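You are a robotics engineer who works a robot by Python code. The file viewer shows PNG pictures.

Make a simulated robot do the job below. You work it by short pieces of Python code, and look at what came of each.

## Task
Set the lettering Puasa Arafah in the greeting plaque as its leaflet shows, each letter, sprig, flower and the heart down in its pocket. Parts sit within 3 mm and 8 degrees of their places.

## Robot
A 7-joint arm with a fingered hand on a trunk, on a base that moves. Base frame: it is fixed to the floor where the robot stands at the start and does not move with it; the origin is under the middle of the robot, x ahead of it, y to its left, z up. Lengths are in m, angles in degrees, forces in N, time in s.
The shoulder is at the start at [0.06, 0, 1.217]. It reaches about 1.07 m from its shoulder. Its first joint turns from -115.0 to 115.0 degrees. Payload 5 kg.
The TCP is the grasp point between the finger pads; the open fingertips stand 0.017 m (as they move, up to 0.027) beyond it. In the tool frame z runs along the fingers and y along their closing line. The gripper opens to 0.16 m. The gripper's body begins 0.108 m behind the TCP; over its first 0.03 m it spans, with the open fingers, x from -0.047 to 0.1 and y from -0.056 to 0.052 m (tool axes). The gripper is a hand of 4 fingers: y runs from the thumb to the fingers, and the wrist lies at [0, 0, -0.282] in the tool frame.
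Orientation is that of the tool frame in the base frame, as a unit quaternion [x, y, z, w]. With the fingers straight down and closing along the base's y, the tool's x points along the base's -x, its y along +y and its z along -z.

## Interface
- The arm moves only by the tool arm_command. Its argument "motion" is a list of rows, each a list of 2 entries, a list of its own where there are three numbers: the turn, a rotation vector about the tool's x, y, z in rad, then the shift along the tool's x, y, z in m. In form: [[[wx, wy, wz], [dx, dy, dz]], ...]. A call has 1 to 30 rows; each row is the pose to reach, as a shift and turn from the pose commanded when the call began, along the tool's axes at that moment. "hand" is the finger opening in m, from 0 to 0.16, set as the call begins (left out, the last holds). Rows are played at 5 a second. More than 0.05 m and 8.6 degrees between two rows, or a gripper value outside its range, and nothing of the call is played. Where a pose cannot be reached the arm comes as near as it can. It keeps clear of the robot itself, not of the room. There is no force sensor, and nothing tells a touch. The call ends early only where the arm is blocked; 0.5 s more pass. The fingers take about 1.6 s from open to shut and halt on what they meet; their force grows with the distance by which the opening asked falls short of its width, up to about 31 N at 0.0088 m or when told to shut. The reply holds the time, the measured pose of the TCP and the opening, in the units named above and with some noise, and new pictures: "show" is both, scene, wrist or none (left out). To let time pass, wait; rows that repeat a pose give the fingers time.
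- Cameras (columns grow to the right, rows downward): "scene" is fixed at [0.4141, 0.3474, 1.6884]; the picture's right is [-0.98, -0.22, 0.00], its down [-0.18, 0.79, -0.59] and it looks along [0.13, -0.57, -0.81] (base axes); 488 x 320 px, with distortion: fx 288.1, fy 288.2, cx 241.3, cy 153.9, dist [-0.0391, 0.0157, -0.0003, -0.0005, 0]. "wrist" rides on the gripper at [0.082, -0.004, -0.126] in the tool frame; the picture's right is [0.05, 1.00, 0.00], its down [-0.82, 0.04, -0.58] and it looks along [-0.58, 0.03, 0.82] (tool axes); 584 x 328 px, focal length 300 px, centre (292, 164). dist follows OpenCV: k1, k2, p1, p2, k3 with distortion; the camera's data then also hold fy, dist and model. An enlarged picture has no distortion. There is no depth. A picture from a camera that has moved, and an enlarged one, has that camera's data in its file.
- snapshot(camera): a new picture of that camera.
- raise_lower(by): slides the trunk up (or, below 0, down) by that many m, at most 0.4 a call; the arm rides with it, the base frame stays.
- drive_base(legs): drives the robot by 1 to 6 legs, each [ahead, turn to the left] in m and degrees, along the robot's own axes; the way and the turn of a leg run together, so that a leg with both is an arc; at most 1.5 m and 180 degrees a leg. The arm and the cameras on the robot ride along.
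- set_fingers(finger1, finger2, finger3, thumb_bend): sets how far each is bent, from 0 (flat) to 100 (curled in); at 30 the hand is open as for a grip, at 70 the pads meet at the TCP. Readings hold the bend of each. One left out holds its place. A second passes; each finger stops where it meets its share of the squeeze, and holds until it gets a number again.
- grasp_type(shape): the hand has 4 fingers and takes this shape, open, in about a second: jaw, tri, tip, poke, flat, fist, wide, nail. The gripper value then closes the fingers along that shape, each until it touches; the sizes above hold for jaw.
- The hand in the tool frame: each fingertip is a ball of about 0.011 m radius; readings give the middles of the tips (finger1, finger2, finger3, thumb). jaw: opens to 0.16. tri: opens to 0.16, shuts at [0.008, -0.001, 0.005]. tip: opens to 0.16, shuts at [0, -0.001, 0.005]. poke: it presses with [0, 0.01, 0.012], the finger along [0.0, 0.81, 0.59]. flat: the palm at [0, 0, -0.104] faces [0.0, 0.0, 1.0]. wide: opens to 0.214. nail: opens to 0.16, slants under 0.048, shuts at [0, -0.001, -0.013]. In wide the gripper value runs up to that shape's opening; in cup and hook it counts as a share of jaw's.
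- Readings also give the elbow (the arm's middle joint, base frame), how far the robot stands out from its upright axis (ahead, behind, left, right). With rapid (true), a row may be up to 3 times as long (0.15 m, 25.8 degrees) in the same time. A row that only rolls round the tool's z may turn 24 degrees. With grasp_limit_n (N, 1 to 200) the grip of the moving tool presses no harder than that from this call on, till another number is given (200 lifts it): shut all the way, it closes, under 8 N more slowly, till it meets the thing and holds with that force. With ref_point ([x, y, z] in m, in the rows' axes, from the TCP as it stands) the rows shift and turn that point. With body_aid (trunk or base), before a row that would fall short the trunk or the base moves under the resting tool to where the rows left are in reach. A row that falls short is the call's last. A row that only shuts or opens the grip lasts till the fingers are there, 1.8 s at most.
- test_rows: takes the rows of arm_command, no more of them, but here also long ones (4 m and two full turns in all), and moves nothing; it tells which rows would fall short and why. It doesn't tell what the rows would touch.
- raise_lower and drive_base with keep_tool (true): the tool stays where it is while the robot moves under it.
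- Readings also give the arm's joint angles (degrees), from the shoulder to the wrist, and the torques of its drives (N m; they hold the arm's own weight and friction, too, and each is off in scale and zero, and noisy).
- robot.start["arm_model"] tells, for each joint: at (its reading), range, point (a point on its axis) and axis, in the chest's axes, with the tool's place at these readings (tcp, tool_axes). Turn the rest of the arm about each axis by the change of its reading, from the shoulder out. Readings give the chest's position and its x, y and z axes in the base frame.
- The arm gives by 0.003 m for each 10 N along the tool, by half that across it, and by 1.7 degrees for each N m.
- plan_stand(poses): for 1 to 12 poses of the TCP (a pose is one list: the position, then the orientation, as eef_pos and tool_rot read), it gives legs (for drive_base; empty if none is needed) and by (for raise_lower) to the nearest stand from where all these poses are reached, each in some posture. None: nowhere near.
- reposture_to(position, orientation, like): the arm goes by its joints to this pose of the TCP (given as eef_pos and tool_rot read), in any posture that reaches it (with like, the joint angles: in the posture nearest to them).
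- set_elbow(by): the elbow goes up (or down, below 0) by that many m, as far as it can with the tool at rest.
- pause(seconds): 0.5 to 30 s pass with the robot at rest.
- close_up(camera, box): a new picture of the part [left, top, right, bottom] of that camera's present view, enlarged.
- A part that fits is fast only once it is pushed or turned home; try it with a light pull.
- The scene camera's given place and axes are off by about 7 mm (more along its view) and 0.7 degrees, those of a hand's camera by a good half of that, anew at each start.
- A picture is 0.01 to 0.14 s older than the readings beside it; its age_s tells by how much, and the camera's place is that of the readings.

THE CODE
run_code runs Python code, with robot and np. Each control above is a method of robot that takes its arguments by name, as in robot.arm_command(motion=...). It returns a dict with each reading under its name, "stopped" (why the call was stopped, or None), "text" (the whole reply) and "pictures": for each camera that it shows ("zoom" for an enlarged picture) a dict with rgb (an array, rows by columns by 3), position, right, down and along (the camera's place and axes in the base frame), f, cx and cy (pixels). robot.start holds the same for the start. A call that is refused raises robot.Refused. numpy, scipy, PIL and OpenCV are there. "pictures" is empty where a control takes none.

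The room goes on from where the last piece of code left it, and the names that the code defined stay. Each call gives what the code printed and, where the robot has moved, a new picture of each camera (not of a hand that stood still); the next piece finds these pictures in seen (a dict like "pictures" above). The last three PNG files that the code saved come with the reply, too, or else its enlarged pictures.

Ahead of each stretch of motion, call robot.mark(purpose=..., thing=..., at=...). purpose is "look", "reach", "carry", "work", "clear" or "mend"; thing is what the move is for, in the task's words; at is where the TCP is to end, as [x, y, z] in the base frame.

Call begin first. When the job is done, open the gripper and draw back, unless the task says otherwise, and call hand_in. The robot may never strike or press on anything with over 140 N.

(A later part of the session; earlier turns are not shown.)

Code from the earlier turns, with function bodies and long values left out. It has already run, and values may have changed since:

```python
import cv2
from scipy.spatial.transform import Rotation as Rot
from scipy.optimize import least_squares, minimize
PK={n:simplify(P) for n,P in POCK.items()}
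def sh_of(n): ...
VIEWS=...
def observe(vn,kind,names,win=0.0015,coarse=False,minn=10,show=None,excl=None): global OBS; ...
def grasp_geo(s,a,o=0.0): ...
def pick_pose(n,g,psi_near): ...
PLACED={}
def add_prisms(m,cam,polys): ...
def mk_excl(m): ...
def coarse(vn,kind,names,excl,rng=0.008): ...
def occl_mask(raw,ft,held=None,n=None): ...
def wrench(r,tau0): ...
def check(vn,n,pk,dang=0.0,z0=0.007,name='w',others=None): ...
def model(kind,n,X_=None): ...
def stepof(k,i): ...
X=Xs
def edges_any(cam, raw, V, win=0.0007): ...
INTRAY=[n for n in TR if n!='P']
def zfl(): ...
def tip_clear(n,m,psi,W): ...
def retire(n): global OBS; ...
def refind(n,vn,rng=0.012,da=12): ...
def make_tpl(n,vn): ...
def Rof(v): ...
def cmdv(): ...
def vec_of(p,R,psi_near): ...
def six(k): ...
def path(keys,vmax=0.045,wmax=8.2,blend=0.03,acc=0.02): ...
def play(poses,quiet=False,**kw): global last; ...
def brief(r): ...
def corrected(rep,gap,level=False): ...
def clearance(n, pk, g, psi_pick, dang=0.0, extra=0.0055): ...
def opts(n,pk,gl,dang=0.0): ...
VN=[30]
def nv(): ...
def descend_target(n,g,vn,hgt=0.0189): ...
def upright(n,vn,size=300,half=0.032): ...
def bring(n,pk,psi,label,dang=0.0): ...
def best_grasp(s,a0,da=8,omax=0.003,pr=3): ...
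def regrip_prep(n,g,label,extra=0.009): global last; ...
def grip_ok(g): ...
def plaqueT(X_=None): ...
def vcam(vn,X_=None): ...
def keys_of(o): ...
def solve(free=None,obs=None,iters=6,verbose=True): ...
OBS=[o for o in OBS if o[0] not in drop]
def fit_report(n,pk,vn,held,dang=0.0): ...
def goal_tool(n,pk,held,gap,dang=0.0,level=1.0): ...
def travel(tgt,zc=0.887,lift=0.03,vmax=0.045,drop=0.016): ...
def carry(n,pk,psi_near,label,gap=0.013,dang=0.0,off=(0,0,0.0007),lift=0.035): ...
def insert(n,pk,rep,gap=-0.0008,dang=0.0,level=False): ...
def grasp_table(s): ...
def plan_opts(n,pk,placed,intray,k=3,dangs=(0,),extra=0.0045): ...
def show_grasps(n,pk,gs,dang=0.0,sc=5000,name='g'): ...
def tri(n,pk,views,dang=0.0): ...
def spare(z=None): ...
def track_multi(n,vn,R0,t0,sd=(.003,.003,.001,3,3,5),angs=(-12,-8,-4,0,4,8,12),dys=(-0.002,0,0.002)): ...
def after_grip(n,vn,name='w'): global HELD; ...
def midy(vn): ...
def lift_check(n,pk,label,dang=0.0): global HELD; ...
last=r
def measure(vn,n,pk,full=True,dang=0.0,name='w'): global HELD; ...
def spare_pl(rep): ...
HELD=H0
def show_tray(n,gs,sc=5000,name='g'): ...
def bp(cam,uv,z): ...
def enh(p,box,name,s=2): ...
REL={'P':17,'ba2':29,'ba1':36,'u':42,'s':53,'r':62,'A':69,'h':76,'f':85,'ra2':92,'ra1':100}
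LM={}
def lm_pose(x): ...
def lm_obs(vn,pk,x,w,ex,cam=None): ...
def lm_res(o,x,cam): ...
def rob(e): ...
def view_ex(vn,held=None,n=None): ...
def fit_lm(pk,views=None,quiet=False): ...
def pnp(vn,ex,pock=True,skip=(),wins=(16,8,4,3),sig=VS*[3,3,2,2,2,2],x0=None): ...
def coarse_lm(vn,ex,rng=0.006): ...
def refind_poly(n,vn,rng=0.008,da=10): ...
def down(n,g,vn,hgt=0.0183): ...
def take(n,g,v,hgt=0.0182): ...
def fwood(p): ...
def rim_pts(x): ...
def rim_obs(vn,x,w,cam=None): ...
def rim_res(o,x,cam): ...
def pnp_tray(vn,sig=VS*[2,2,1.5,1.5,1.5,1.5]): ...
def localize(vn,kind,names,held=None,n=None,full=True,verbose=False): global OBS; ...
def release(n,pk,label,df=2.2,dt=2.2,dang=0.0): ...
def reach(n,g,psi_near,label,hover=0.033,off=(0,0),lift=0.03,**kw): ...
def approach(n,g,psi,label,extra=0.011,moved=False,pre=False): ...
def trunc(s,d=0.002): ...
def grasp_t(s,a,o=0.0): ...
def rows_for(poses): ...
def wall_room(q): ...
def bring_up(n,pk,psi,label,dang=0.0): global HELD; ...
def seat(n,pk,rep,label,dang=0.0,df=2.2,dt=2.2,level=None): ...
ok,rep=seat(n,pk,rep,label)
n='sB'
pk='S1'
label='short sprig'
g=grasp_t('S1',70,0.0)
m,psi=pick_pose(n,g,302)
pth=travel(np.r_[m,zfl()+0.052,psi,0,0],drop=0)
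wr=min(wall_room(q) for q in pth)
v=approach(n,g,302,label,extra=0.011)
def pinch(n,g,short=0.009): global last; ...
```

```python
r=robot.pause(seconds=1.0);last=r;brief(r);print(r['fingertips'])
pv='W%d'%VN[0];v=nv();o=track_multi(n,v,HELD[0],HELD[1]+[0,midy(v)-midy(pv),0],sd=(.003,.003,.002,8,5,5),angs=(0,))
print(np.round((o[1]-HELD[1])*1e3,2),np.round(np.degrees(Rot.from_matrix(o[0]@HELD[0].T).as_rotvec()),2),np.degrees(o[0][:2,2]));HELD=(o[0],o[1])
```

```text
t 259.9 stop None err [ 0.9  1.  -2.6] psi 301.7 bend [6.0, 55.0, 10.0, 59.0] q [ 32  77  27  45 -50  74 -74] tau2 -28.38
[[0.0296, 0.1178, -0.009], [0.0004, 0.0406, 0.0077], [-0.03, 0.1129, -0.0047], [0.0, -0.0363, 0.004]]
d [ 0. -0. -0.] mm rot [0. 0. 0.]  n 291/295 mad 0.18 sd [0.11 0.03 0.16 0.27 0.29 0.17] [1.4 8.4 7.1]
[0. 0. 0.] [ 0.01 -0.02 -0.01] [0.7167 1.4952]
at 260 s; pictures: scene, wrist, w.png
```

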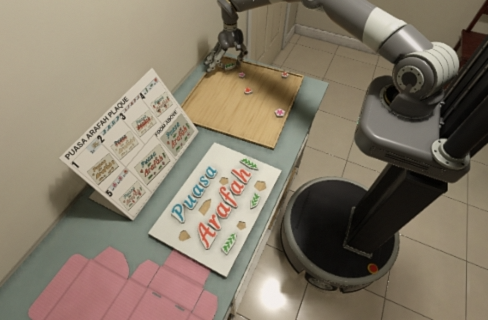

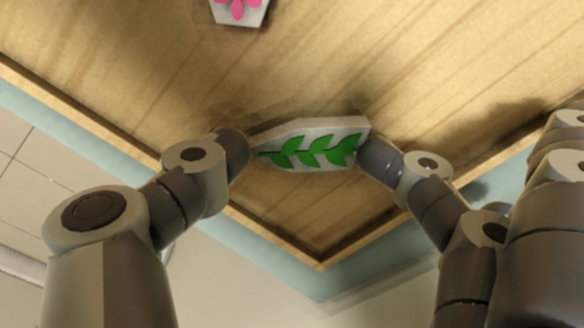

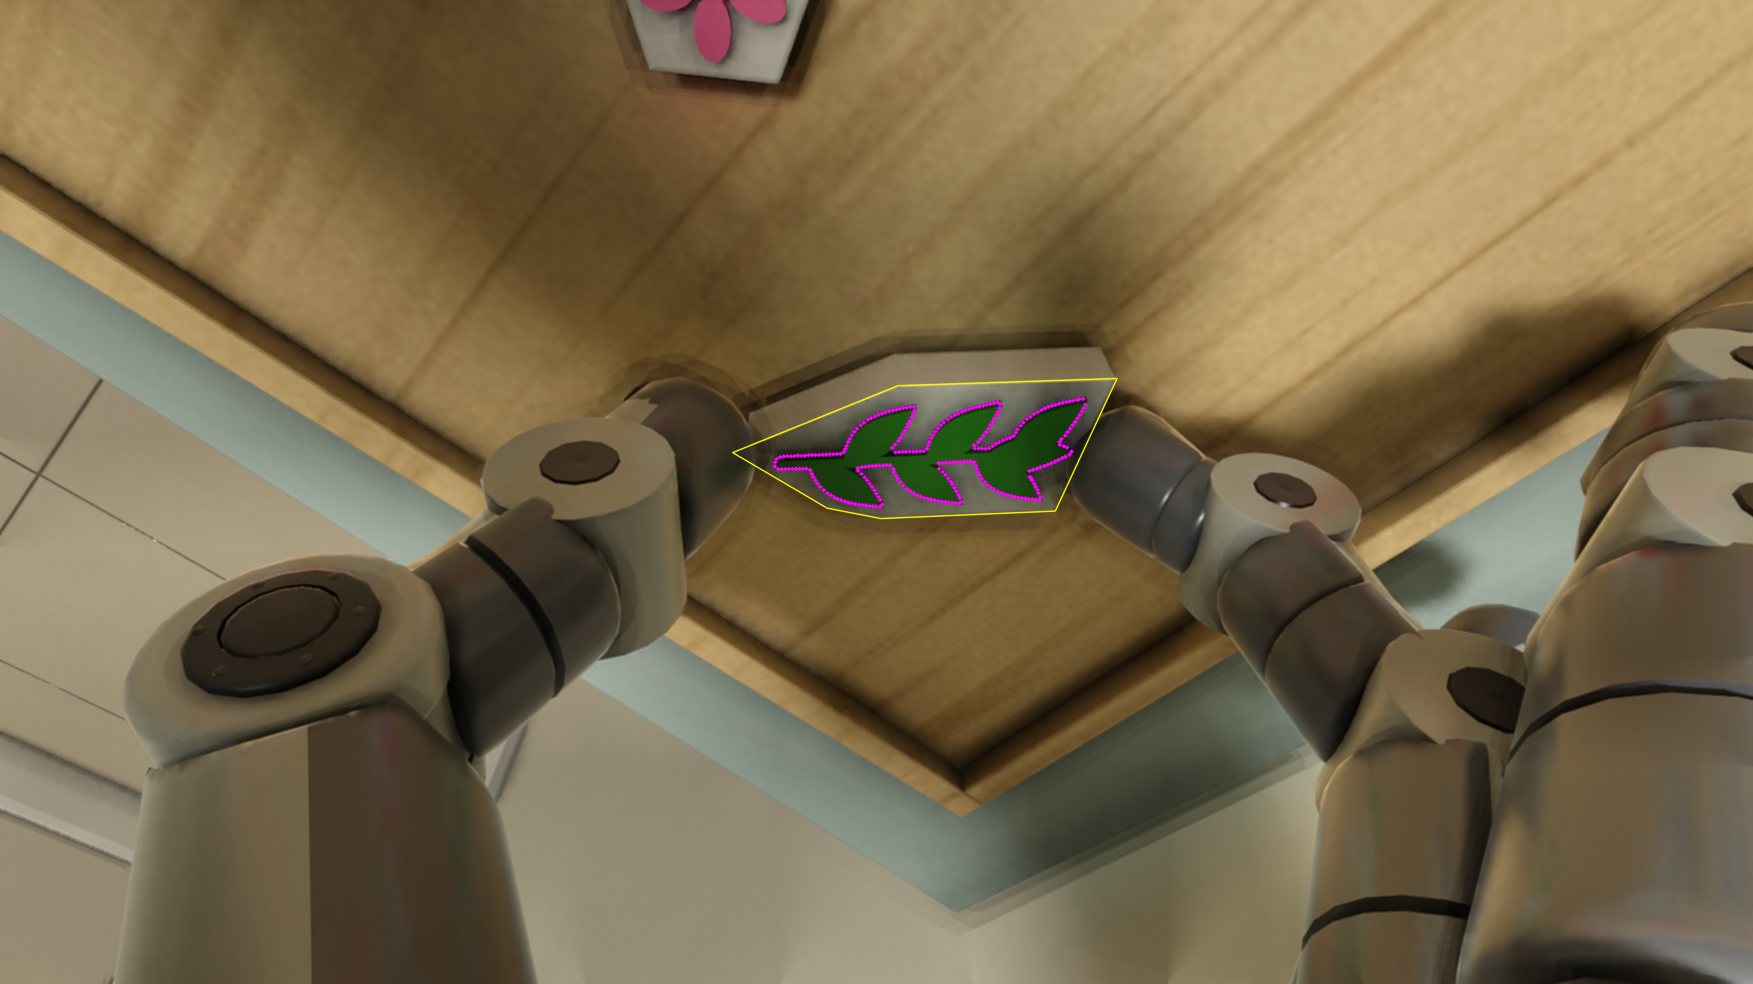

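```python
def pinch(n,g,short=0.009):
    global last
    N=float(70-(g['w']-short)/0.004);r=robot.set_fingers(finger1=0,finger2=N,finger3=0,thumb_bend=N);last=r;brief(r)
    f=r['fingertips'];print('N %.1f'%N,f[1],f[3],'centres-w %.1f'%((f[1][1]-f[3][1]-g['w'])*1e3))
    v=nv();after_grip(n,v);return v
rep=bring(n,pk,341,label);spare_pl(rep)
```

```text
to [  0.6145  -0.041    0.8487 340.4392  -1.4954   0.7168] 20 rows, bow 0.01, leaflet 18.6 mm, every row is in reach
t 264.4 stop None err [ 0.4 -0.  -0.8] psi 340.7 bend [6.0, 55.0, 10.0, 59.0] q [-16  61  37  87 -59  54 -27] tau2 -23.71
d [-0. -0.  0.] mm rot [ 0. -0.  0.]  n 294/295 mad 0.18 sd [0.1  0.03 0.15 0.27 0.3  0.17] [1.1 8.6 7.3]
W129 coarse [-0. -0.] 0.78 letters [('P', 184, 0.69), ('ba1', 220, 0.29), ('u', 287, 0.31), ('r', 146, 0.3), ('A', 322, 0.41), ('f', 264, 0.47)] pockets [('S1', 39, 0.25), ('heart', 50, 0.5), ('fr', 31, 0.58)] sd [0.12 0.12 0.06]
held d [ 0.04 -0.03 -0.1 ] mm rot [0.02 0.   0.01]  n 293/295 mad 0.18 sd [0.1  0.03 0.15 0.27 0.3  0.17] [1.1 8.6 7.2]
sB: off [ 1.8  -0.33] mm, turn 0.51, gap 12.97..13.12, margin -1.39, tilt [ 0.  -0.1] | tips above [14. 14.] | tool-cmd [ 1.22 -0.45 -0.15] 0.16
finger 1 bend 6.0 over plaque at seat 20.8 [(0.0258, 'A'), (0.0562, 'P')]
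finger 3 bend 10.0 over plaque at seat 15.8 [(0.0174, 'P'), (0.0642, 'A')]
at 264 s; pictures: scene, wrist, w.png
```

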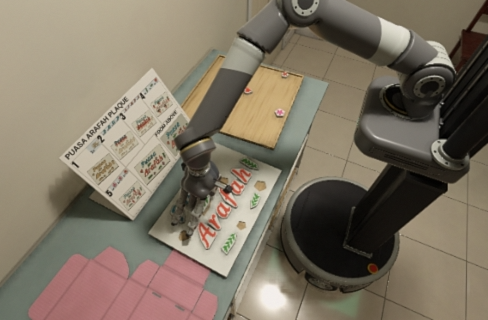

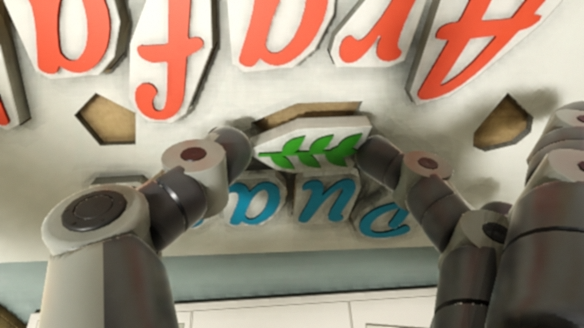

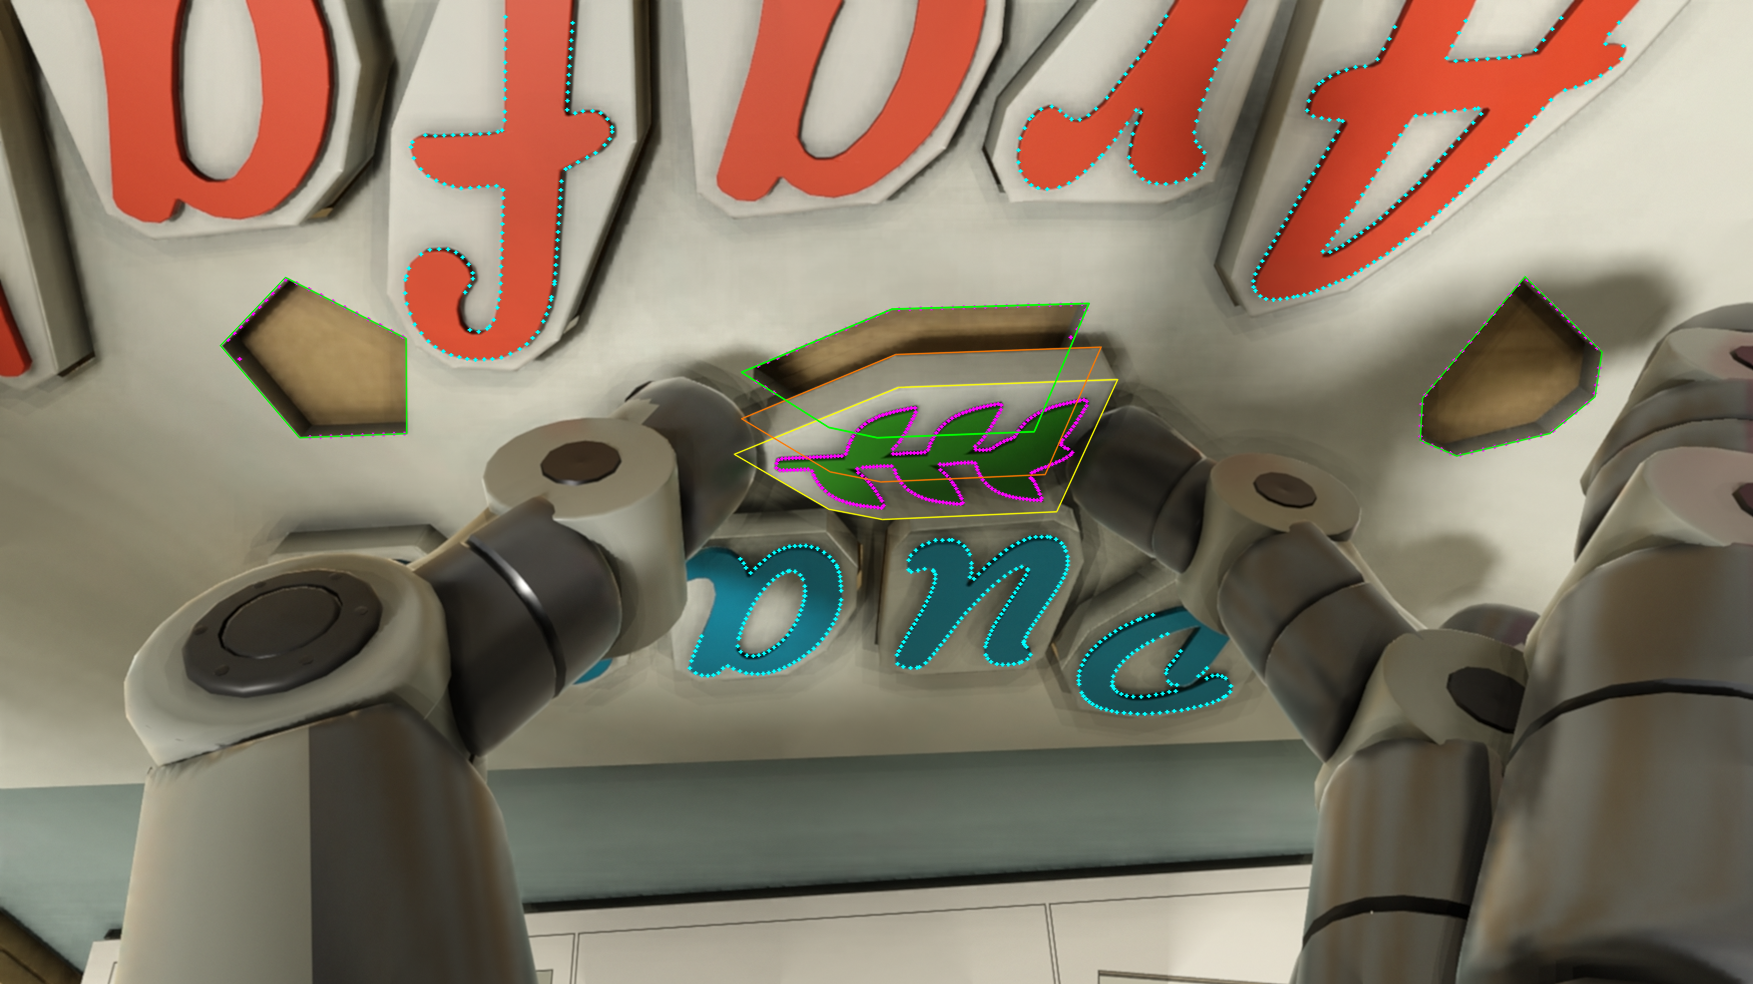

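```python
rep=insert(n,pk,rep,-0.0004,0.0,False)
if rep['marg']>-0.00045 and rep['gap']<0.0014: ok=release(n,pk,label)
else:print('not released')
```

```text
t 265.4 stop None err [0.2 1.5 0.3] psi 340.2 bend [6.0, 55.0, 10.0, 59.0] q [-16  62  36  87 -59  52 -25] tau2 -23.26
d [ 0. -0. -0.] mm rot [0.01 0.01 0.01]  n 293/295 mad 0.20 sd [0.1  0.03 0.16 0.28 0.3  0.17] [1.2 8.6 7.2]
W130 coarse [-0.   1.2] 0.77 letters [('P', 212, 0.51), ('ba1', 248, 0.26), ('u', 286, 0.3), ('s', 38, 0.86), ('r', 157, 0.26), ('A', 339, 0.33), ('f', 292, 0.48), ('ra2', 242, 0.77)] pockets [('heart', 35, 1.83), ('fr', 48, 0.68)] sd [0.09 0.08 0.04]
held d [-0.  0.  0.] mm rot [-0.   -0.01 -0.  ]  n 294/295 mad 0.20 sd [0.1  0.03 0.15 0.28 0.29 0.17] [1.2 8.6 7.2]
sB: off [-1.02 -0.02] mm, turn 0.03, gap -0.07..0.16, margin -0.48, tilt [ 0.1 -0.2] | tips above [0.9 1. ] | tool-cmd [ 0.26 -0.37  0.23] 0.10
not released
at 265 s; pictures: scene, wrist, w.png
```

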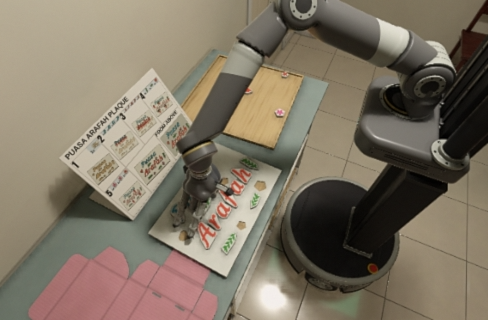

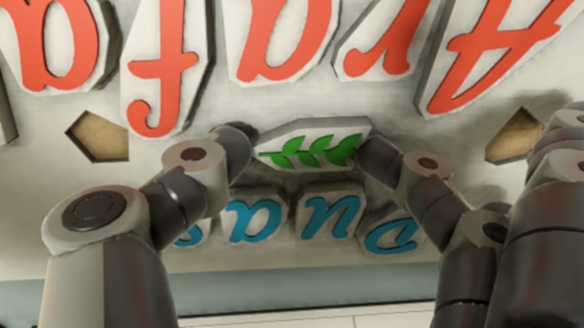

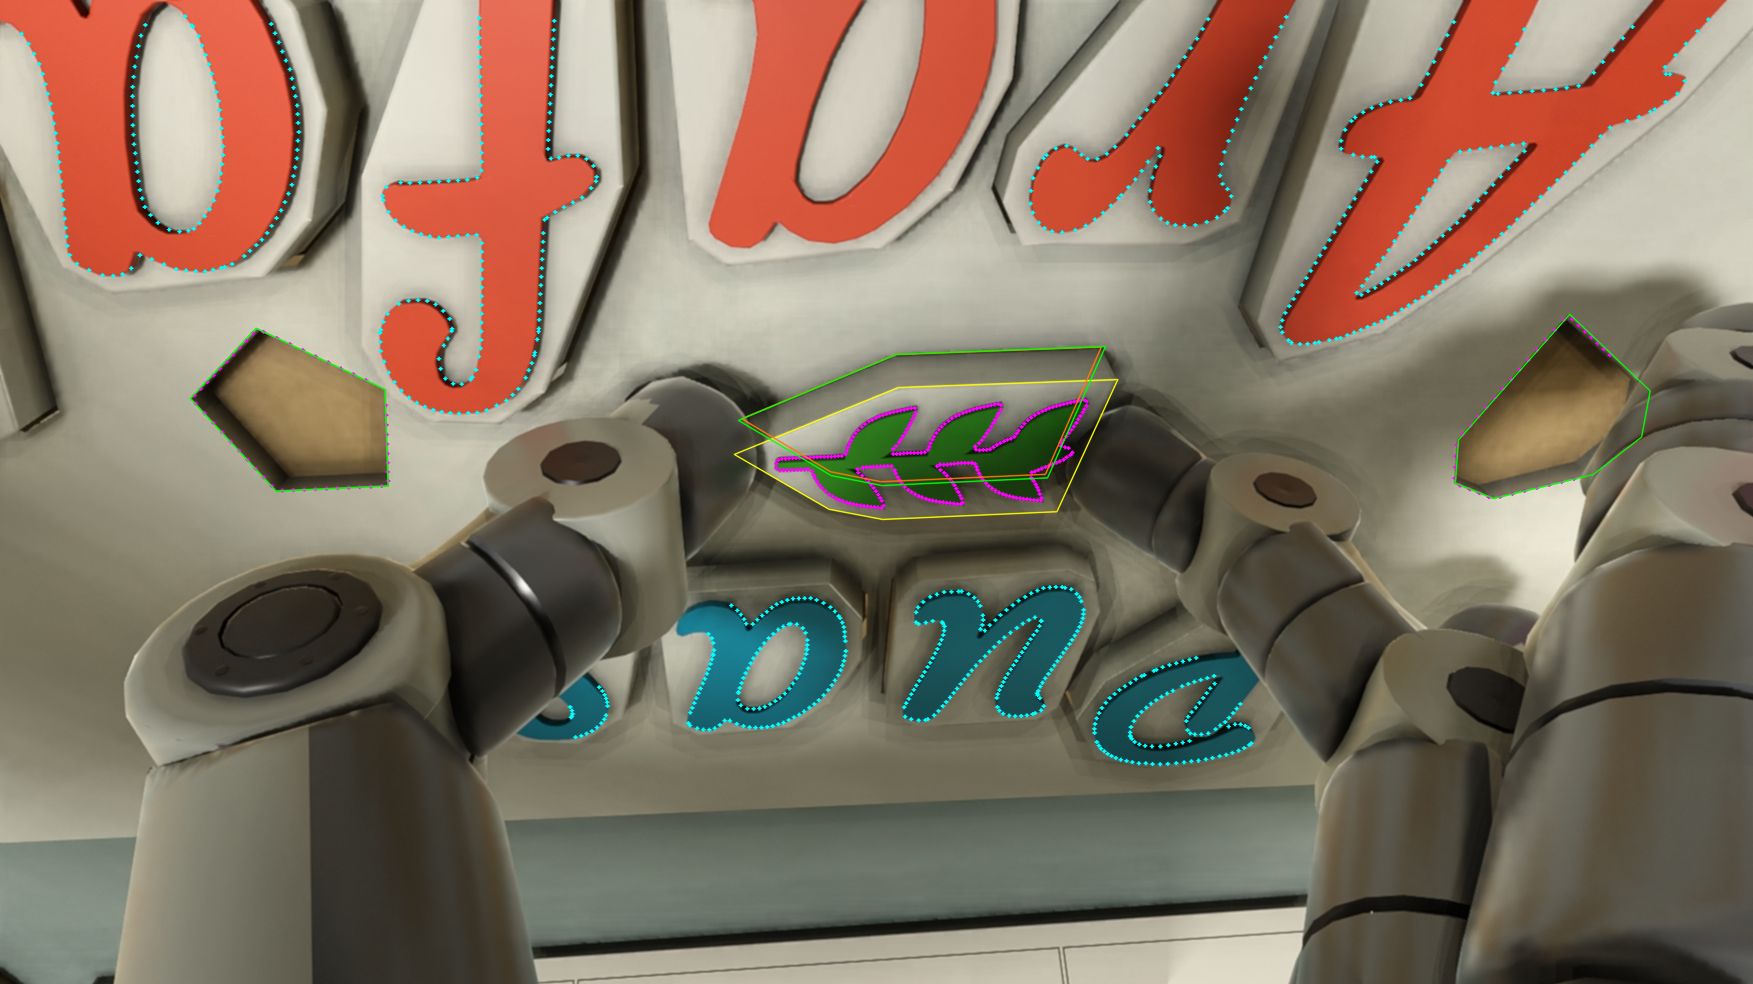

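```python
rep=insert(n,pk,rep,-0.0006,0.0,False)
if rep['marg']>-0.00045 and rep['gap']<0.0014: ok=release(n,pk,label)
else:print('not released')
```

```text
t 266.1 stop None err [-0.5 -0.3  0.1] psi 340.2 bend [6.0, 55.0, 10.0, 59.0] q [-16  62  36  87 -59  52 -25] tau2 -23.62
d [-0.  0.  0.] mm rot [-0. -0. -0.]  n 293/295 mad 0.19 sd [0.11 0.03 0.16 0.28 0.3  0.17] [1.1 8.6 7.2]
W131 coarse [-0. -0.] 0.75 letters [('P', 202, 1.76), ('ba1', 247, 0.73), ('u', 282, 1.27), ('s', 37, 1.9), ('r', 156, 0.84), ('A', 302, 2.07), ('f', 212, 1.86)] pockets [('heart', 35, 3.34), ('fr', 49, 2.2)] sd [0.17 0.17 0.07]
held d [ 0.  0. -0.] mm rot [ 0.01 -0.    0.  ]  n 293/295 mad 0.19 sd [0.1  0.03 0.16 0.28 0.3  0.17] [1.1 8.6 7.2]
sB: off [-0.69 -0.82] mm, turn 0.01, gap 0.08..0.34, margin -0.26, tilt [ 0.1 -0.2] | tips above [1.1 1.1] | tool-cmd [-0.45 -1.22  1.04] 0.16
t 267.4 stop None err [-0.4 -0.2  0.1] psi 340.2 bend [15.0, 53.0, 14.0, 56.0] q [-16  62  36  87 -59  52 -25] tau2 -22.88
[0.0004, 0.0406, 0.0077] [0.0004, -0.035, 0.0039] -> [0.0005, 0.0458, 0.0073] [-0.0005, -0.0419, 0.0041]
W132 coarse [-0. -0.] 0.74 letters [('P', 229, 1.64), ('ba1', 277, 0.75), ('u', 283, 1.12), ('s', 69, 2.42), ('r', 156, 0.76), ('A', 315, 1.89), ('f', 185, 1.83)] pockets [('heart', 14, 2.13), ('fr', 48, 2.52)] sd [0.19 0.19 0.09]
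check sB top above plaque 8.4..8.7 mm off [-0.11  0.54] d [-0.11  0.54  1.55] mm rot [-0.01 -0.5   0.06]  n 293/295 mad 0.17 sd [0.11 0.02 0.16 0.29 0.3  0.17]
DOWN
at 267 s; pictures: scene, wrist, w.png
```

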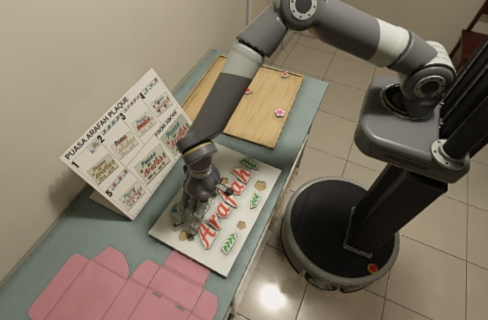

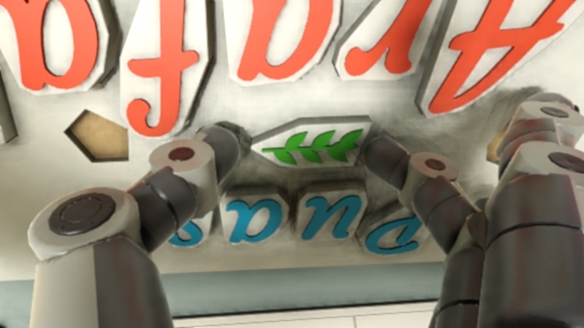

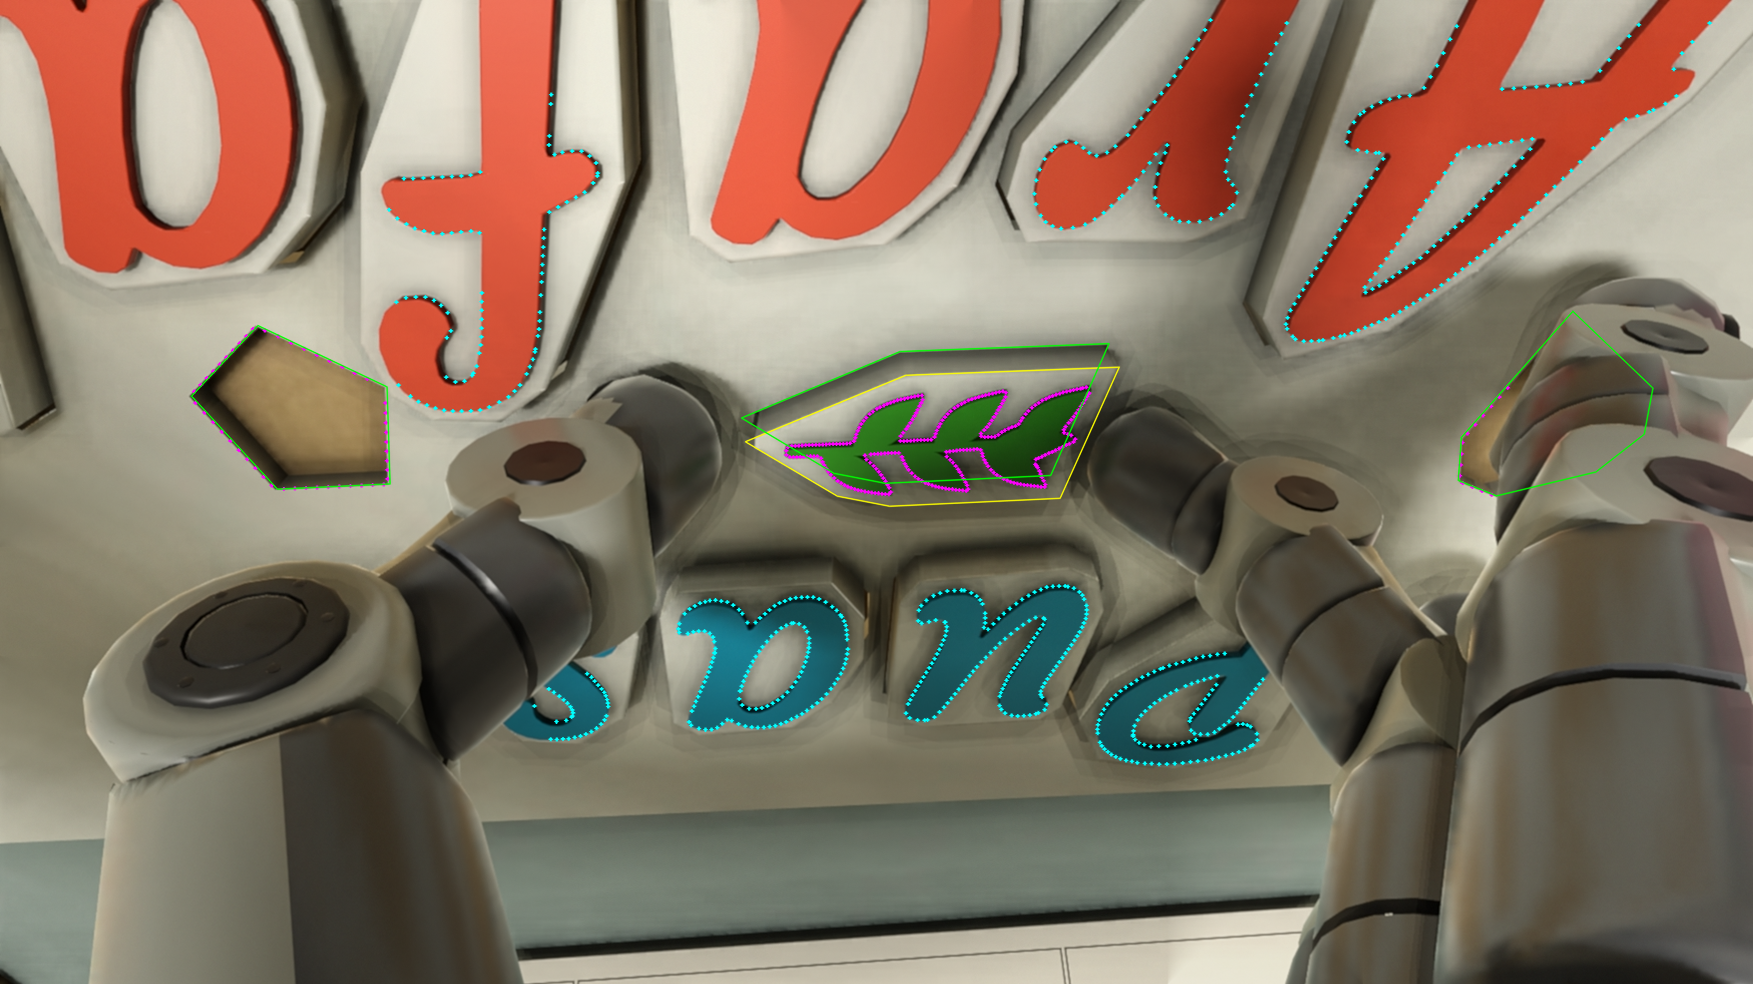

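```python
_ls=least_squares
def least_squares(f,x0,**kw):
    x0=np.asarray(x0,float);s=_ls(lambda d:f(x0+d),np.zeros(len(x0)),**kw);s.x=s.x+x0;return s
for vn in('W129','W130','W131','W132'):
    ob,C,inf=pnp(vn,view_ex(vn),wins=(8,4,3));print(vn,inf)
h_,_,_=check('W132','sB','S1',others=[])
for pk_ in PLACED:
    fit_lm(pk_)
for k_ in('L1','L2','S1','S2'):LM.pop(k_,None)
```

```text
W129 [('P', 186, 0.71), ('ba1', 220, 0.29), ('u', 286, 0.31), ('r', 144, 0.34), ('A', 327, 0.38), ('f', 274, 0.41), ('ra2', 208, 0.6)]
W130 [('P', 213, 0.55), ('ba1', 248, 0.27), ('u', 286, 0.21), ('s', 38, 0.71), ('r', 157, 0.25), ('A', 339, 0.32), ('f', 292, 0.3), ('ra2', 240, 0.62)]
W131 [('P', 203, 0.48), ('ba1', 249, 0.31), ('u', 286, 0.22), ('s', 38, 0.7), ('r', 155, 0.23), ('A', 338, 0.31), ('f', 289, 0.31), ('ra2', 237, 0.61)]
W132 [('P', 227, 0.5), ('ba1', 279, 0.3), ('u', 286, 0.19), ('s', 64, 0.59), ('r', 155, 0.22), ('A', 338, 0.34), ('f', 289, 0.29), ('ra2', 237, 0.58)]
check sB top above plaque 7.6..7.9 mm off [0.27 0.56] d [0.27 0.56 0.72] mm rot [-0.09 -0.55  0.05]  n 293/295 mad 0.17 sd [0.11 0.02 0.16 0.29 0.3  0.17]
P     views 18 top 8.2..8.4 off [0.34 0.04] turn 0.02 scale 0.0012 mad 0.56
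ba2   views 22 top 8.1..8.5 off [-0.93  0.52] turn 0.41 scale 0.0024 mad 0.56
ba1   views 19 top 8.0..8.4 off [-0.81 -0.29] turn -0.04 scale -0.0031 mad 0.4
u     views 19 top 8.2..8.2 off [-0.09  0.68] turn -0.23 scale -0.0027 mad 0.45
s     views 14 top 8.1..8.3 off [ 0.61 -0.38] turn -0.94 scale -0.0050 mad 0.42
r     views 17 top 8.1..8.1 off [-0.26  0.46] turn 0.25 scale 0.0023 mad 0.38
A     views 11 top 7.9..7.9 off [-0.19 -0.33] turn -0.18 scale 0.0003 mad 0.29
h     views 13 top 7.9..8.2 off [-0.26  0.22] turn -0.57 scale -0.0033 mad 0.52
f     views 14 top 7.9..8.3 off [-0.39 -0.26] turn 0.10 scale -0.0003 mad 0.33
ra2   views 11 top 8.0..8.1 off [-0.38  0.2 ] turn 0.30 scale -0.0019 mad 0.45
ra1   views 11 top 7.9..8.4 off [-0.06  0.79] turn 0.29 scale -0.0005 mad 0.38
L1    views  1 top 7.6..7.7 off [0.24 0.37] turn 0.29 scale -0.0001 mad 0.29
L2    views  4 top 8.0..8.6 off [-0.11  0.4 ] turn -0.12 scale 0.0008 mad 0.59
S2    views  1 top 7.8..7.9 off [-0.1  -0.19] turn 0.30 scale -0.0006 mad 0.24
S1    views  1 top 7.8..8.0 off [0.16 0.57] turn 0.05 scale -0.0010 mad 0.16
at 267 s; pictures: w.png
```

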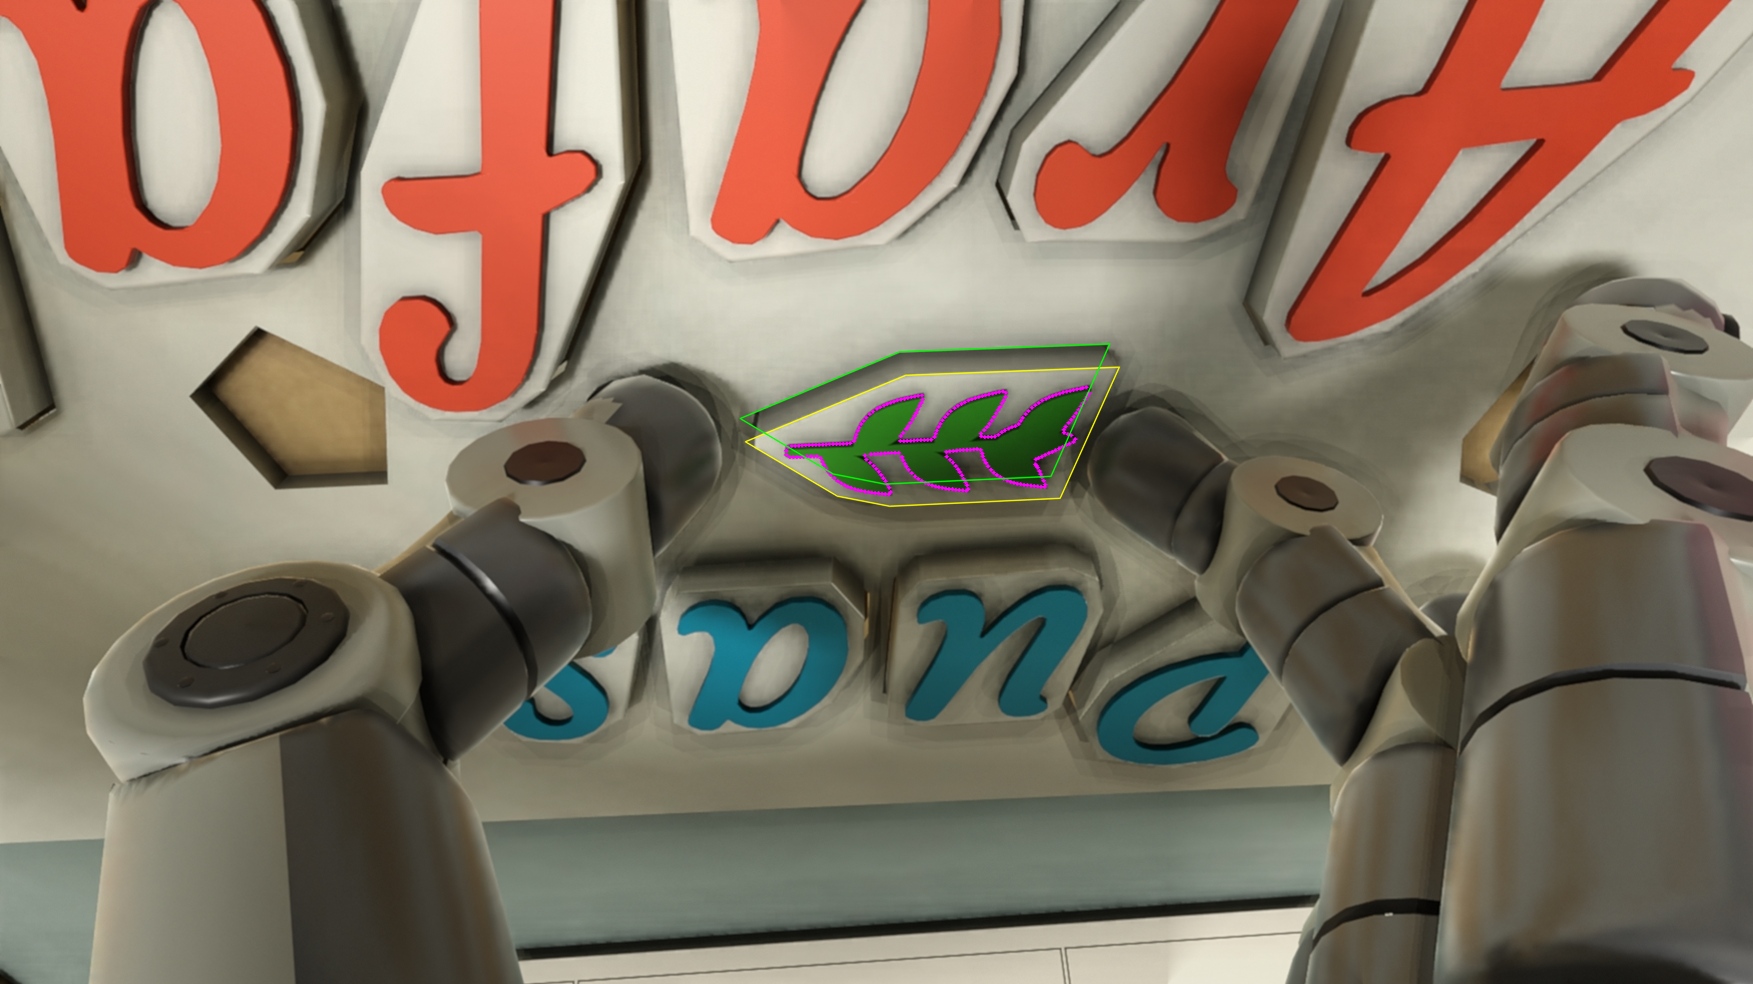

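```python
print(X['zp'],X['zt'],X['c'],X['b'],X['k'],np.degrees(X['pt']))
keep={o[0] for o in OBS}
pv=[vn for vn in VIEWS if vn[0]=='W' and VIEWS[vn].get('pl') and int(vn[1:])>=17 and 'r' in VIEWS[vn]]
for rnd in range(2):
    for vn in pv:
        i=int(vn[1:]);raw=VIEWS[vn]['p'];placed=[k for k in PLACED if REL[k]<=i];skip=[k for k in LM if REL[k]>i]
        if vn not in keep:
            m=occl_mask(raw,VIEWS[vn]['r']['fingertips']);cv2.ellipse(m,(890,420),(260,280),0,0,360,1,-1);add_prisms(m,vcam(vn),[model('pock',k)+[0,0,0.007] for k in placed])
            observe(vn,'pock',[k for k in PK if k not in placed],win=0.0007,minn=6,excl=mk_excl(m))
        npk=sum(len(o[3]) for o in OBS if o[0]==vn)
        pnp(vn,view_ex(vn),wins=(3,),skip=list(LM) if (npk>150 and rnd==0) else skip)
        if vn not in keep:OBS=[o for o in OBS if o[0]!=vn]
    for pk_ in list(LM):fit_lm(pk_,quiet=rnd==0)
for a_ in('heart',):plan_opts(a_,a_,list(PLACED),list(INTRAY),6)
for a_ in('fr','fs','fb'):plan_opts(a_,a_,list(PLACED)+['heart'],[k for k in INTRAY if k!='heart'],14,dangs=(0,72,144,-72,-144))
```

```text
[0.8152] [0.8216] [0.0005] [0.1886] [0.0018] [ 0.4331 -0.1607]
P     views 19 top 8.3..8.5 off [0.3  0.21] turn 0.01 scale 0.0027 mad 0.43
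ba2   views 24 top 8.2..8.5 off [-0.99  0.55] turn 0.41 scale 0.0033 mad 0.43
ba1   views 20 top 8.1..8.5 off [-0.91 -0.22] turn 0.03 scale -0.0019 mad 0.39
u     views 19 top 8.3..8.4 off [-0.23  0.78] turn -0.17 scale -0.0013 mad 0.33
s     views 14 top 8.3..8.5 off [ 0.49 -0.31] turn -0.94 scale -0.0040 mad 0.35
r     views 17 top 8.4..8.4 off [-0.41  0.49] turn 0.28 scale 0.0015 mad 0.28
A     views 11 top 8.2..8.3 off [-0.41 -0.33] turn -0.14 scale -0.0002 mad 0.26
h     views 13 top 8.3..8.5 off [-0.34  0.35] turn -0.52 scale -0.0034 mad 0.42
f     views 14 top 8.2..8.7 off [-0.53 -0.16] turn 0.08 scale -0.0010 mad 0.28
ra2   views 11 top 8.4..8.5 off [-0.49  0.32] turn 0.28 scale -0.0025 mad 0.35
ra1   views 11 top 8.3..8.7 off [-0.22  0.82] turn 0.30 scale -0.0024 mad 0.39
  heart->heart sc  0.8 a  92 o  0.0 dang    0 w 32.2 n   0  -1 worst  1 | tray 53.0 plaque f 48.3 t  6.8 | psi 364 -> 361 leaf 172 161
  heart->heart sc  0.8 a  92 o  0.0 dang    0 w 32.2 n   0  -1 worst  1 | tray 56.7 plaque f  9.5 t 47.6 | psi 184 -> 181 leaf 228 117
  heart->heart sc  4.0 a   0 o  0.0 dang    0 w 36.5 n   1  -1 worst  6 | tray 76.4 plaque f 26.6 t  5.9 | psi 272 -> 269 leaf 216 58
  heart->heart sc  4.0 a   0 o  0.0 dang    0 w 36.5 n   1  -1 worst  6 | tray 74.2 plaque f  8.6 t 25.3 | psi  92 -> 449 leaf 253 116
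  heart->heart sc  6.3 a  46 o  0.0 dang    0 w 30.6 n  -5   6 worst  6 | tray 76.4 plaque f 45.5 t  9.4 | psi 318 -> 315 leaf 159 111
  heart->heart sc  6.3 a  46 o  0.0 dang    0 w 30.6 n  -5   6 worst  6 | tray 78.5 plaque f 12.3 t 45.0 | psi 138 -> 135 leaf 212 147
  fr->fr sc  9.5 a  88 o  2.0 dang  144 w 31.9 n   2   5 worst  7 | tray  5.9 plaque f  4.1 t  4.0 | psi 240 -> 142 leaf 409 158
  fr->fr sc  9.5 a 124 o -2.0 dang  -72 w 31.9 n   5   2 worst  7 | tray  5.1 plaque f  4.1 t  4.0 | psi  96 -> 142 leaf 442 158
  fr->fr sc 13.1 a  94 o  0.0 dang  144 w 31.7 n   1  -1 worst  6 | tray  4.8 plaque f  1.1 t  1.1 | psi 426 -> 328 leaf 458 127
  fr->fr sc 13.8 a 128 o  0.0 dang  -72 w 31.7 n   1  -2 worst  7 | tray  2.2 plaque f  1.9 t  1.1 | psi 280 -> 326 leaf 386 123
  fr->fr sc 14.5 a 102 o -3.0 dang  -72 w 32.2 n  -2  -9 worst  9 | tray  6.6 plaque f  3.6 t  6.6 | psi 434 -> 480 leaf 462 143
  fr->fr sc 16.0 a  74 o  5.0 dang  144 w 33.3 n  -4   0 worst  9 | tray  1.5 plaque f  4.9 t  8.5 | psi 226 -> 488 leaf 405 149
  fr->fr sc 18.4 a 140 o  4.0 dang   72 w 32.5 n -11  -4 worst 11 | tray  2.2 plaque f  8.4 t  3.4 | psi 112 -> 302 leaf 423 85
  fr->fr sc 18.4 a 104 o -4.0 dang  -72 w 32.6 n  -4 -11 worst 11 | tray  9.0 plaque f  8.4 t  3.4 | psi 256 -> 302 leaf 422 85
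  fr->fr sc 21.4 a 136 o  3.0 dang   72 w 32.0 n  -7  -5 worst 10 | tray  0.4 plaque f  2.8 t  5.6 | psi 288 -> 478 leaf 373 141
  fr->fr sc 22.0 a  96 o -1.0 dang -144 w 31.7 n  -1  -3 worst  6 | tray  5.0 plaque f -1.3 t  3.2 | psi 428 -> 402 leaf 459 138
  fr->fr sc 24.6 a 130 o  1.0 dang    0 w 31.7 n  -1  -4 worst  9 | tray  2.0 plaque f -1.3 t  3.8 | psi 282 -> 400 leaf 383 140
  fr->fr sc 28.8 a 130 o  0.0 dang    0 w 31.7 n  -1   1 worst  6 | tray  3.8 plaque f  5.9 t -4.2 | psi 102 -> 220 leaf 435 79
  fr->fr sc 28.8 a  94 o  0.0 dang -144 w 31.7 n   1  -1 worst  6 | tray  7.3 plaque f  5.9 t -4.1 | psi 246 -> 220 leaf 412 79
  fr->fr sc 28.9 a  76 o  5.0 dang  144 w 33.3 n  -1   3 worst  9 | tray -0.6 plaque f 11.0 t  1.7 | psi 408 -> 310 leaf 452 94
  fs->fs sc  3.6 a 166 o  0.0 dang    0 w 28.4 n   0  -1 worst  6 | tray 83.4 plaque f 26.6 t 17.2 | psi 101 -> 436 leaf 323 244
  fs->fs sc  3.6 a 166 o  0.0 dang    0 w 28.4 n   0  -1 worst  6 | tray 80.7 plaque f 20.2 t 26.2 | psi 281 -> 256 leaf 288 194
  fs->fs sc  3.6 a 166 o  0.0 dang  144 w 28.4 n   0  -1 worst  6 | tray 83.4 plaque f 21.2 t 11.9 | psi 101 -> 220 leaf 323 198
  fs->fs sc  3.6 a 166 o  0.0 dang  144 w 28.4 n   0  -1 worst  6 | tray 80.7 plaque f 12.8 t 18.4 | psi 281 -> 400 leaf 288 256
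  fs->fs sc  3.6 a 166 o  0.0 dang -144 w 28.4 n   0  -1 worst  6 | tray 83.4 plaque f 11.0 t 32.7 | psi 101 -> 292 leaf 323 197
  fs->fs sc  3.6 a 166 o  0.0 dang -144 w 28.4 n   0  -1 worst  6 | tray 80.7 plaque f 32.8 t  9.8 | psi 281 -> 472 leaf 288 255
  fs->fs sc  3.8 a  22 o  0.0 dang    0 w 28.4 n   1  -0 worst  6 | tray 67.2 plaque f 11.0 t 32.7 | psi 317 -> 292 leaf 235 197
  fs->fs sc  3.8 a  22 o  0.0 dang    0 w 28.4 n   1  -0 worst  6 | tray 70.9 plaque f 32.8 t  9.8 | psi 137 -> 472 leaf 287 255
  fs->fs sc  3.8 a  22 o  0.0 dang  144 w 28.4 n   1  -0 worst  6 | tray 67.2 plaque f 26.6 t 17.2 | psi 317 -> 436 leaf 235 244
  fs->fs sc  3.8 a  22 o  0.0 dang  144 w 28.4 n   1  -0 worst  6 | tray 70.9 plaque f 20.2 t 26.2 | psi 137 -> 256 leaf 287 194
  fs->fs sc  3.8 a  22 o  0.0 dang  -72 w 28.4 n   1  -0 worst  6 | tray 67.2 plaque f 21.2 t 11.9 | psi 317 -> 220 leaf 235 198
  fs->fs sc  3.8 a  22 o  0.0 dang  -72 w 28.4 n   1  -0 worst  6 | tray 70.9 plaque f 12.8 t 18.4 | psi 137 -> 400 leaf 287 256
  fs->fs sc  3.9 a  94 o  0.0 dang   72 w 28.4 n   1  -1 worst  6 | tray 68.8 plaque f 26.6 t 17.2 | psi 389 -> 436 leaf 259 244
  fs->fs sc  3.9 a  94 o  0.0 dang   72 w 28.4 n   1  -1 worst  6 | tray 72.4 plaque f 20.2 t 26.2 | psi 209 -> 256 leaf 287 194
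  fb->fb sc  4.2 a 166 o  0.0 dang    0 w 40.7 n   1  -1 worst  6 | tray  3.9 plaque f  6.6 t 31.2 | psi 372 -> 256 leaf 287 190
  fb->fb sc  4.2 a 166 o  0.0 dang  144 w 40.7 n   1  -1 worst  6 | tray  3.9 plaque f 14.1 t  4.6 | psi 372 -> 400 leaf 287 251
  fb->fb sc  4.2 a 166 o  0.0 dang -144 w 40.7 n   1  -1 worst  6 | tray  3.9 plaque f 45.8 t  6.8 | psi 372 -> 472 leaf 287 250
  fb->fb sc  4.4 a 130 o  0.0 dang    0 w 40.6 n  -1   1 worst  7 | tray  6.8 plaque f 14.1 t  4.7 | psi 156 -> 400 leaf 272 251
  fb->fb sc  4.4 a 130 o  0.0 dang    0 w 40.6 n  -1   1 worst  7 | tray  4.3 plaque f  7.4 t 12.0 | psi 336 -> 220 leaf 218 194
  fb->fb sc  4.4 a 130 o  0.0 dang   72 w 40.6 n  -1   1 worst  7 | tray  6.8 plaque f 45.7 t  6.8 | psi 156 -> 472 leaf 272 250
  fb->fb sc  4.4 a 130 o  0.0 dang   72 w 40.6 n  -1   1 worst  7 | tray  4.3 plaque f  9.5 t 45.4 | psi 336 -> 292 leaf 218 192
  fb->fb sc  4.4 a 130 o  0.0 dang -144 w 40.6 n  -1   1 worst  7 | tray  6.8 plaque f  6.6 t 31.2 | psi 156 -> 256 leaf 272 190
  fb->fb sc  5.6 a 130 o  0.0 dang -144 w 40.6 n  -1   1 worst  7 | tray  4.3 plaque f 32.2 t  3.6 | psi 336 -> 436 leaf 218 241
  fb->fb sc  6.2 a 164 o  0.0 dang  144 w 40.7 n  -3   1 worst  8 | tray  2.4 plaque f  8.0 t 11.1 | psi 190 -> 218 leaf 272 195
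  fb->fb sc  6.2 a 164 o  0.0 dang -144 w 40.7 n  -3   1 worst  8 | tray  2.4 plaque f  8.7 t 44.7 | psi 190 -> 290 leaf 272 191
  fb->fb sc  7.6 a 164 o  0.0 dang    0 w 40.7 n  -3   1 worst  8 | tray  2.4 plaque f 31.2 t  3.5 | psi 190 -> 434 leaf 272 241
  fb->fb sc 15.2 a 156 o  4.0 dang   72 w 41.4 n   2   9 worst  9 | tray 13.3 plaque f  4.2 t 37.1 | psi 362 -> 318 leaf 262 224
  fb->fb sc 18.7 a 154 o  5.0 dang   72 w 41.8 n   3  11 worst 11 | tray 13.1 plaque f 38.7 t  4.2 | psi 180 -> 136 leaf 275 265
at 267 s; pictures: none, as the robot has not moved
```

```python
solve0=solve
def solve(free=None,obs=None,iters=6,verbose=True):
    if free is None:free=lambda k:k=='v_W%d'%VN[0] or k in('t_'+n,'k_'+pk,'s_'+sh_of(n))
    return solve0(free,obs,iters,verbose)
n='heart';pk='heart';label='heart';g=grasp_geo('heart',92,0.0);clearance(n,pk,g,364)
v=approach(n,g,364,label,extra=0.011,pre=True);spare(zfl()+0.018)
```

```text
heart->heart a=92 w=32.2 n=(0, -1) psi 364 -> 362 | tray f,t [115.4  52. ] rim [180.1 148.7] | plaque f,t [47.9  7.1] | leaflet 172 161
t 268.5 stop None err [-0.8  2.  -0.1] psi 340.2 bend [13.0, 53.0, 12.0, 56.0] q [-15  60  37  88 -58  54 -27] tau2 -23.32
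to [  0.5976  -0.6107   0.8616 363.6025   0.       0.    ] 16 rows, bow 0.00, leaflet 125.1 mm, every row is in reach
t 272.3 stop None err [-2.3  1.4 -0.2] psi 3.3 bend [2.0, 59.0, 3.0, 59.0] q [  43   56   38   96  -60   52 -101] tau2 -22.1
W133 coarse [0.4 0.4] 0.4 n 64 mad 0.16 v [-0.  -0.4 -0.4] [ 0.02 -0.01 -0.09]
  rim 28 mad 0.15 v [-0.2 -0.  -0.4] tool sd [0.1  0.06 0.22]
  rim 28 mad 0.15 v [-0.2 -0.  -0.4] tool sd [0.1  0.06 0.22]
tpl 116
[0.0, 0.0321, 0.0057] [-0.0006, -0.0338, 0.004] [('fs', 16), ('heart', 48)]
finger 1 [0.0304, 0.1243, -0.0136] bottom z 0.8301 over floor 20.5 nearest (0.10065184798253206, 'fb') rim -130.3
finger 3 [-0.03, 0.1221, -0.0118] bottom z 0.8283 over floor 18.7 nearest (0.10811854816546004, 'heart') rim -119.6
at 272 s; pictures: scene, wrist, hov.png
```

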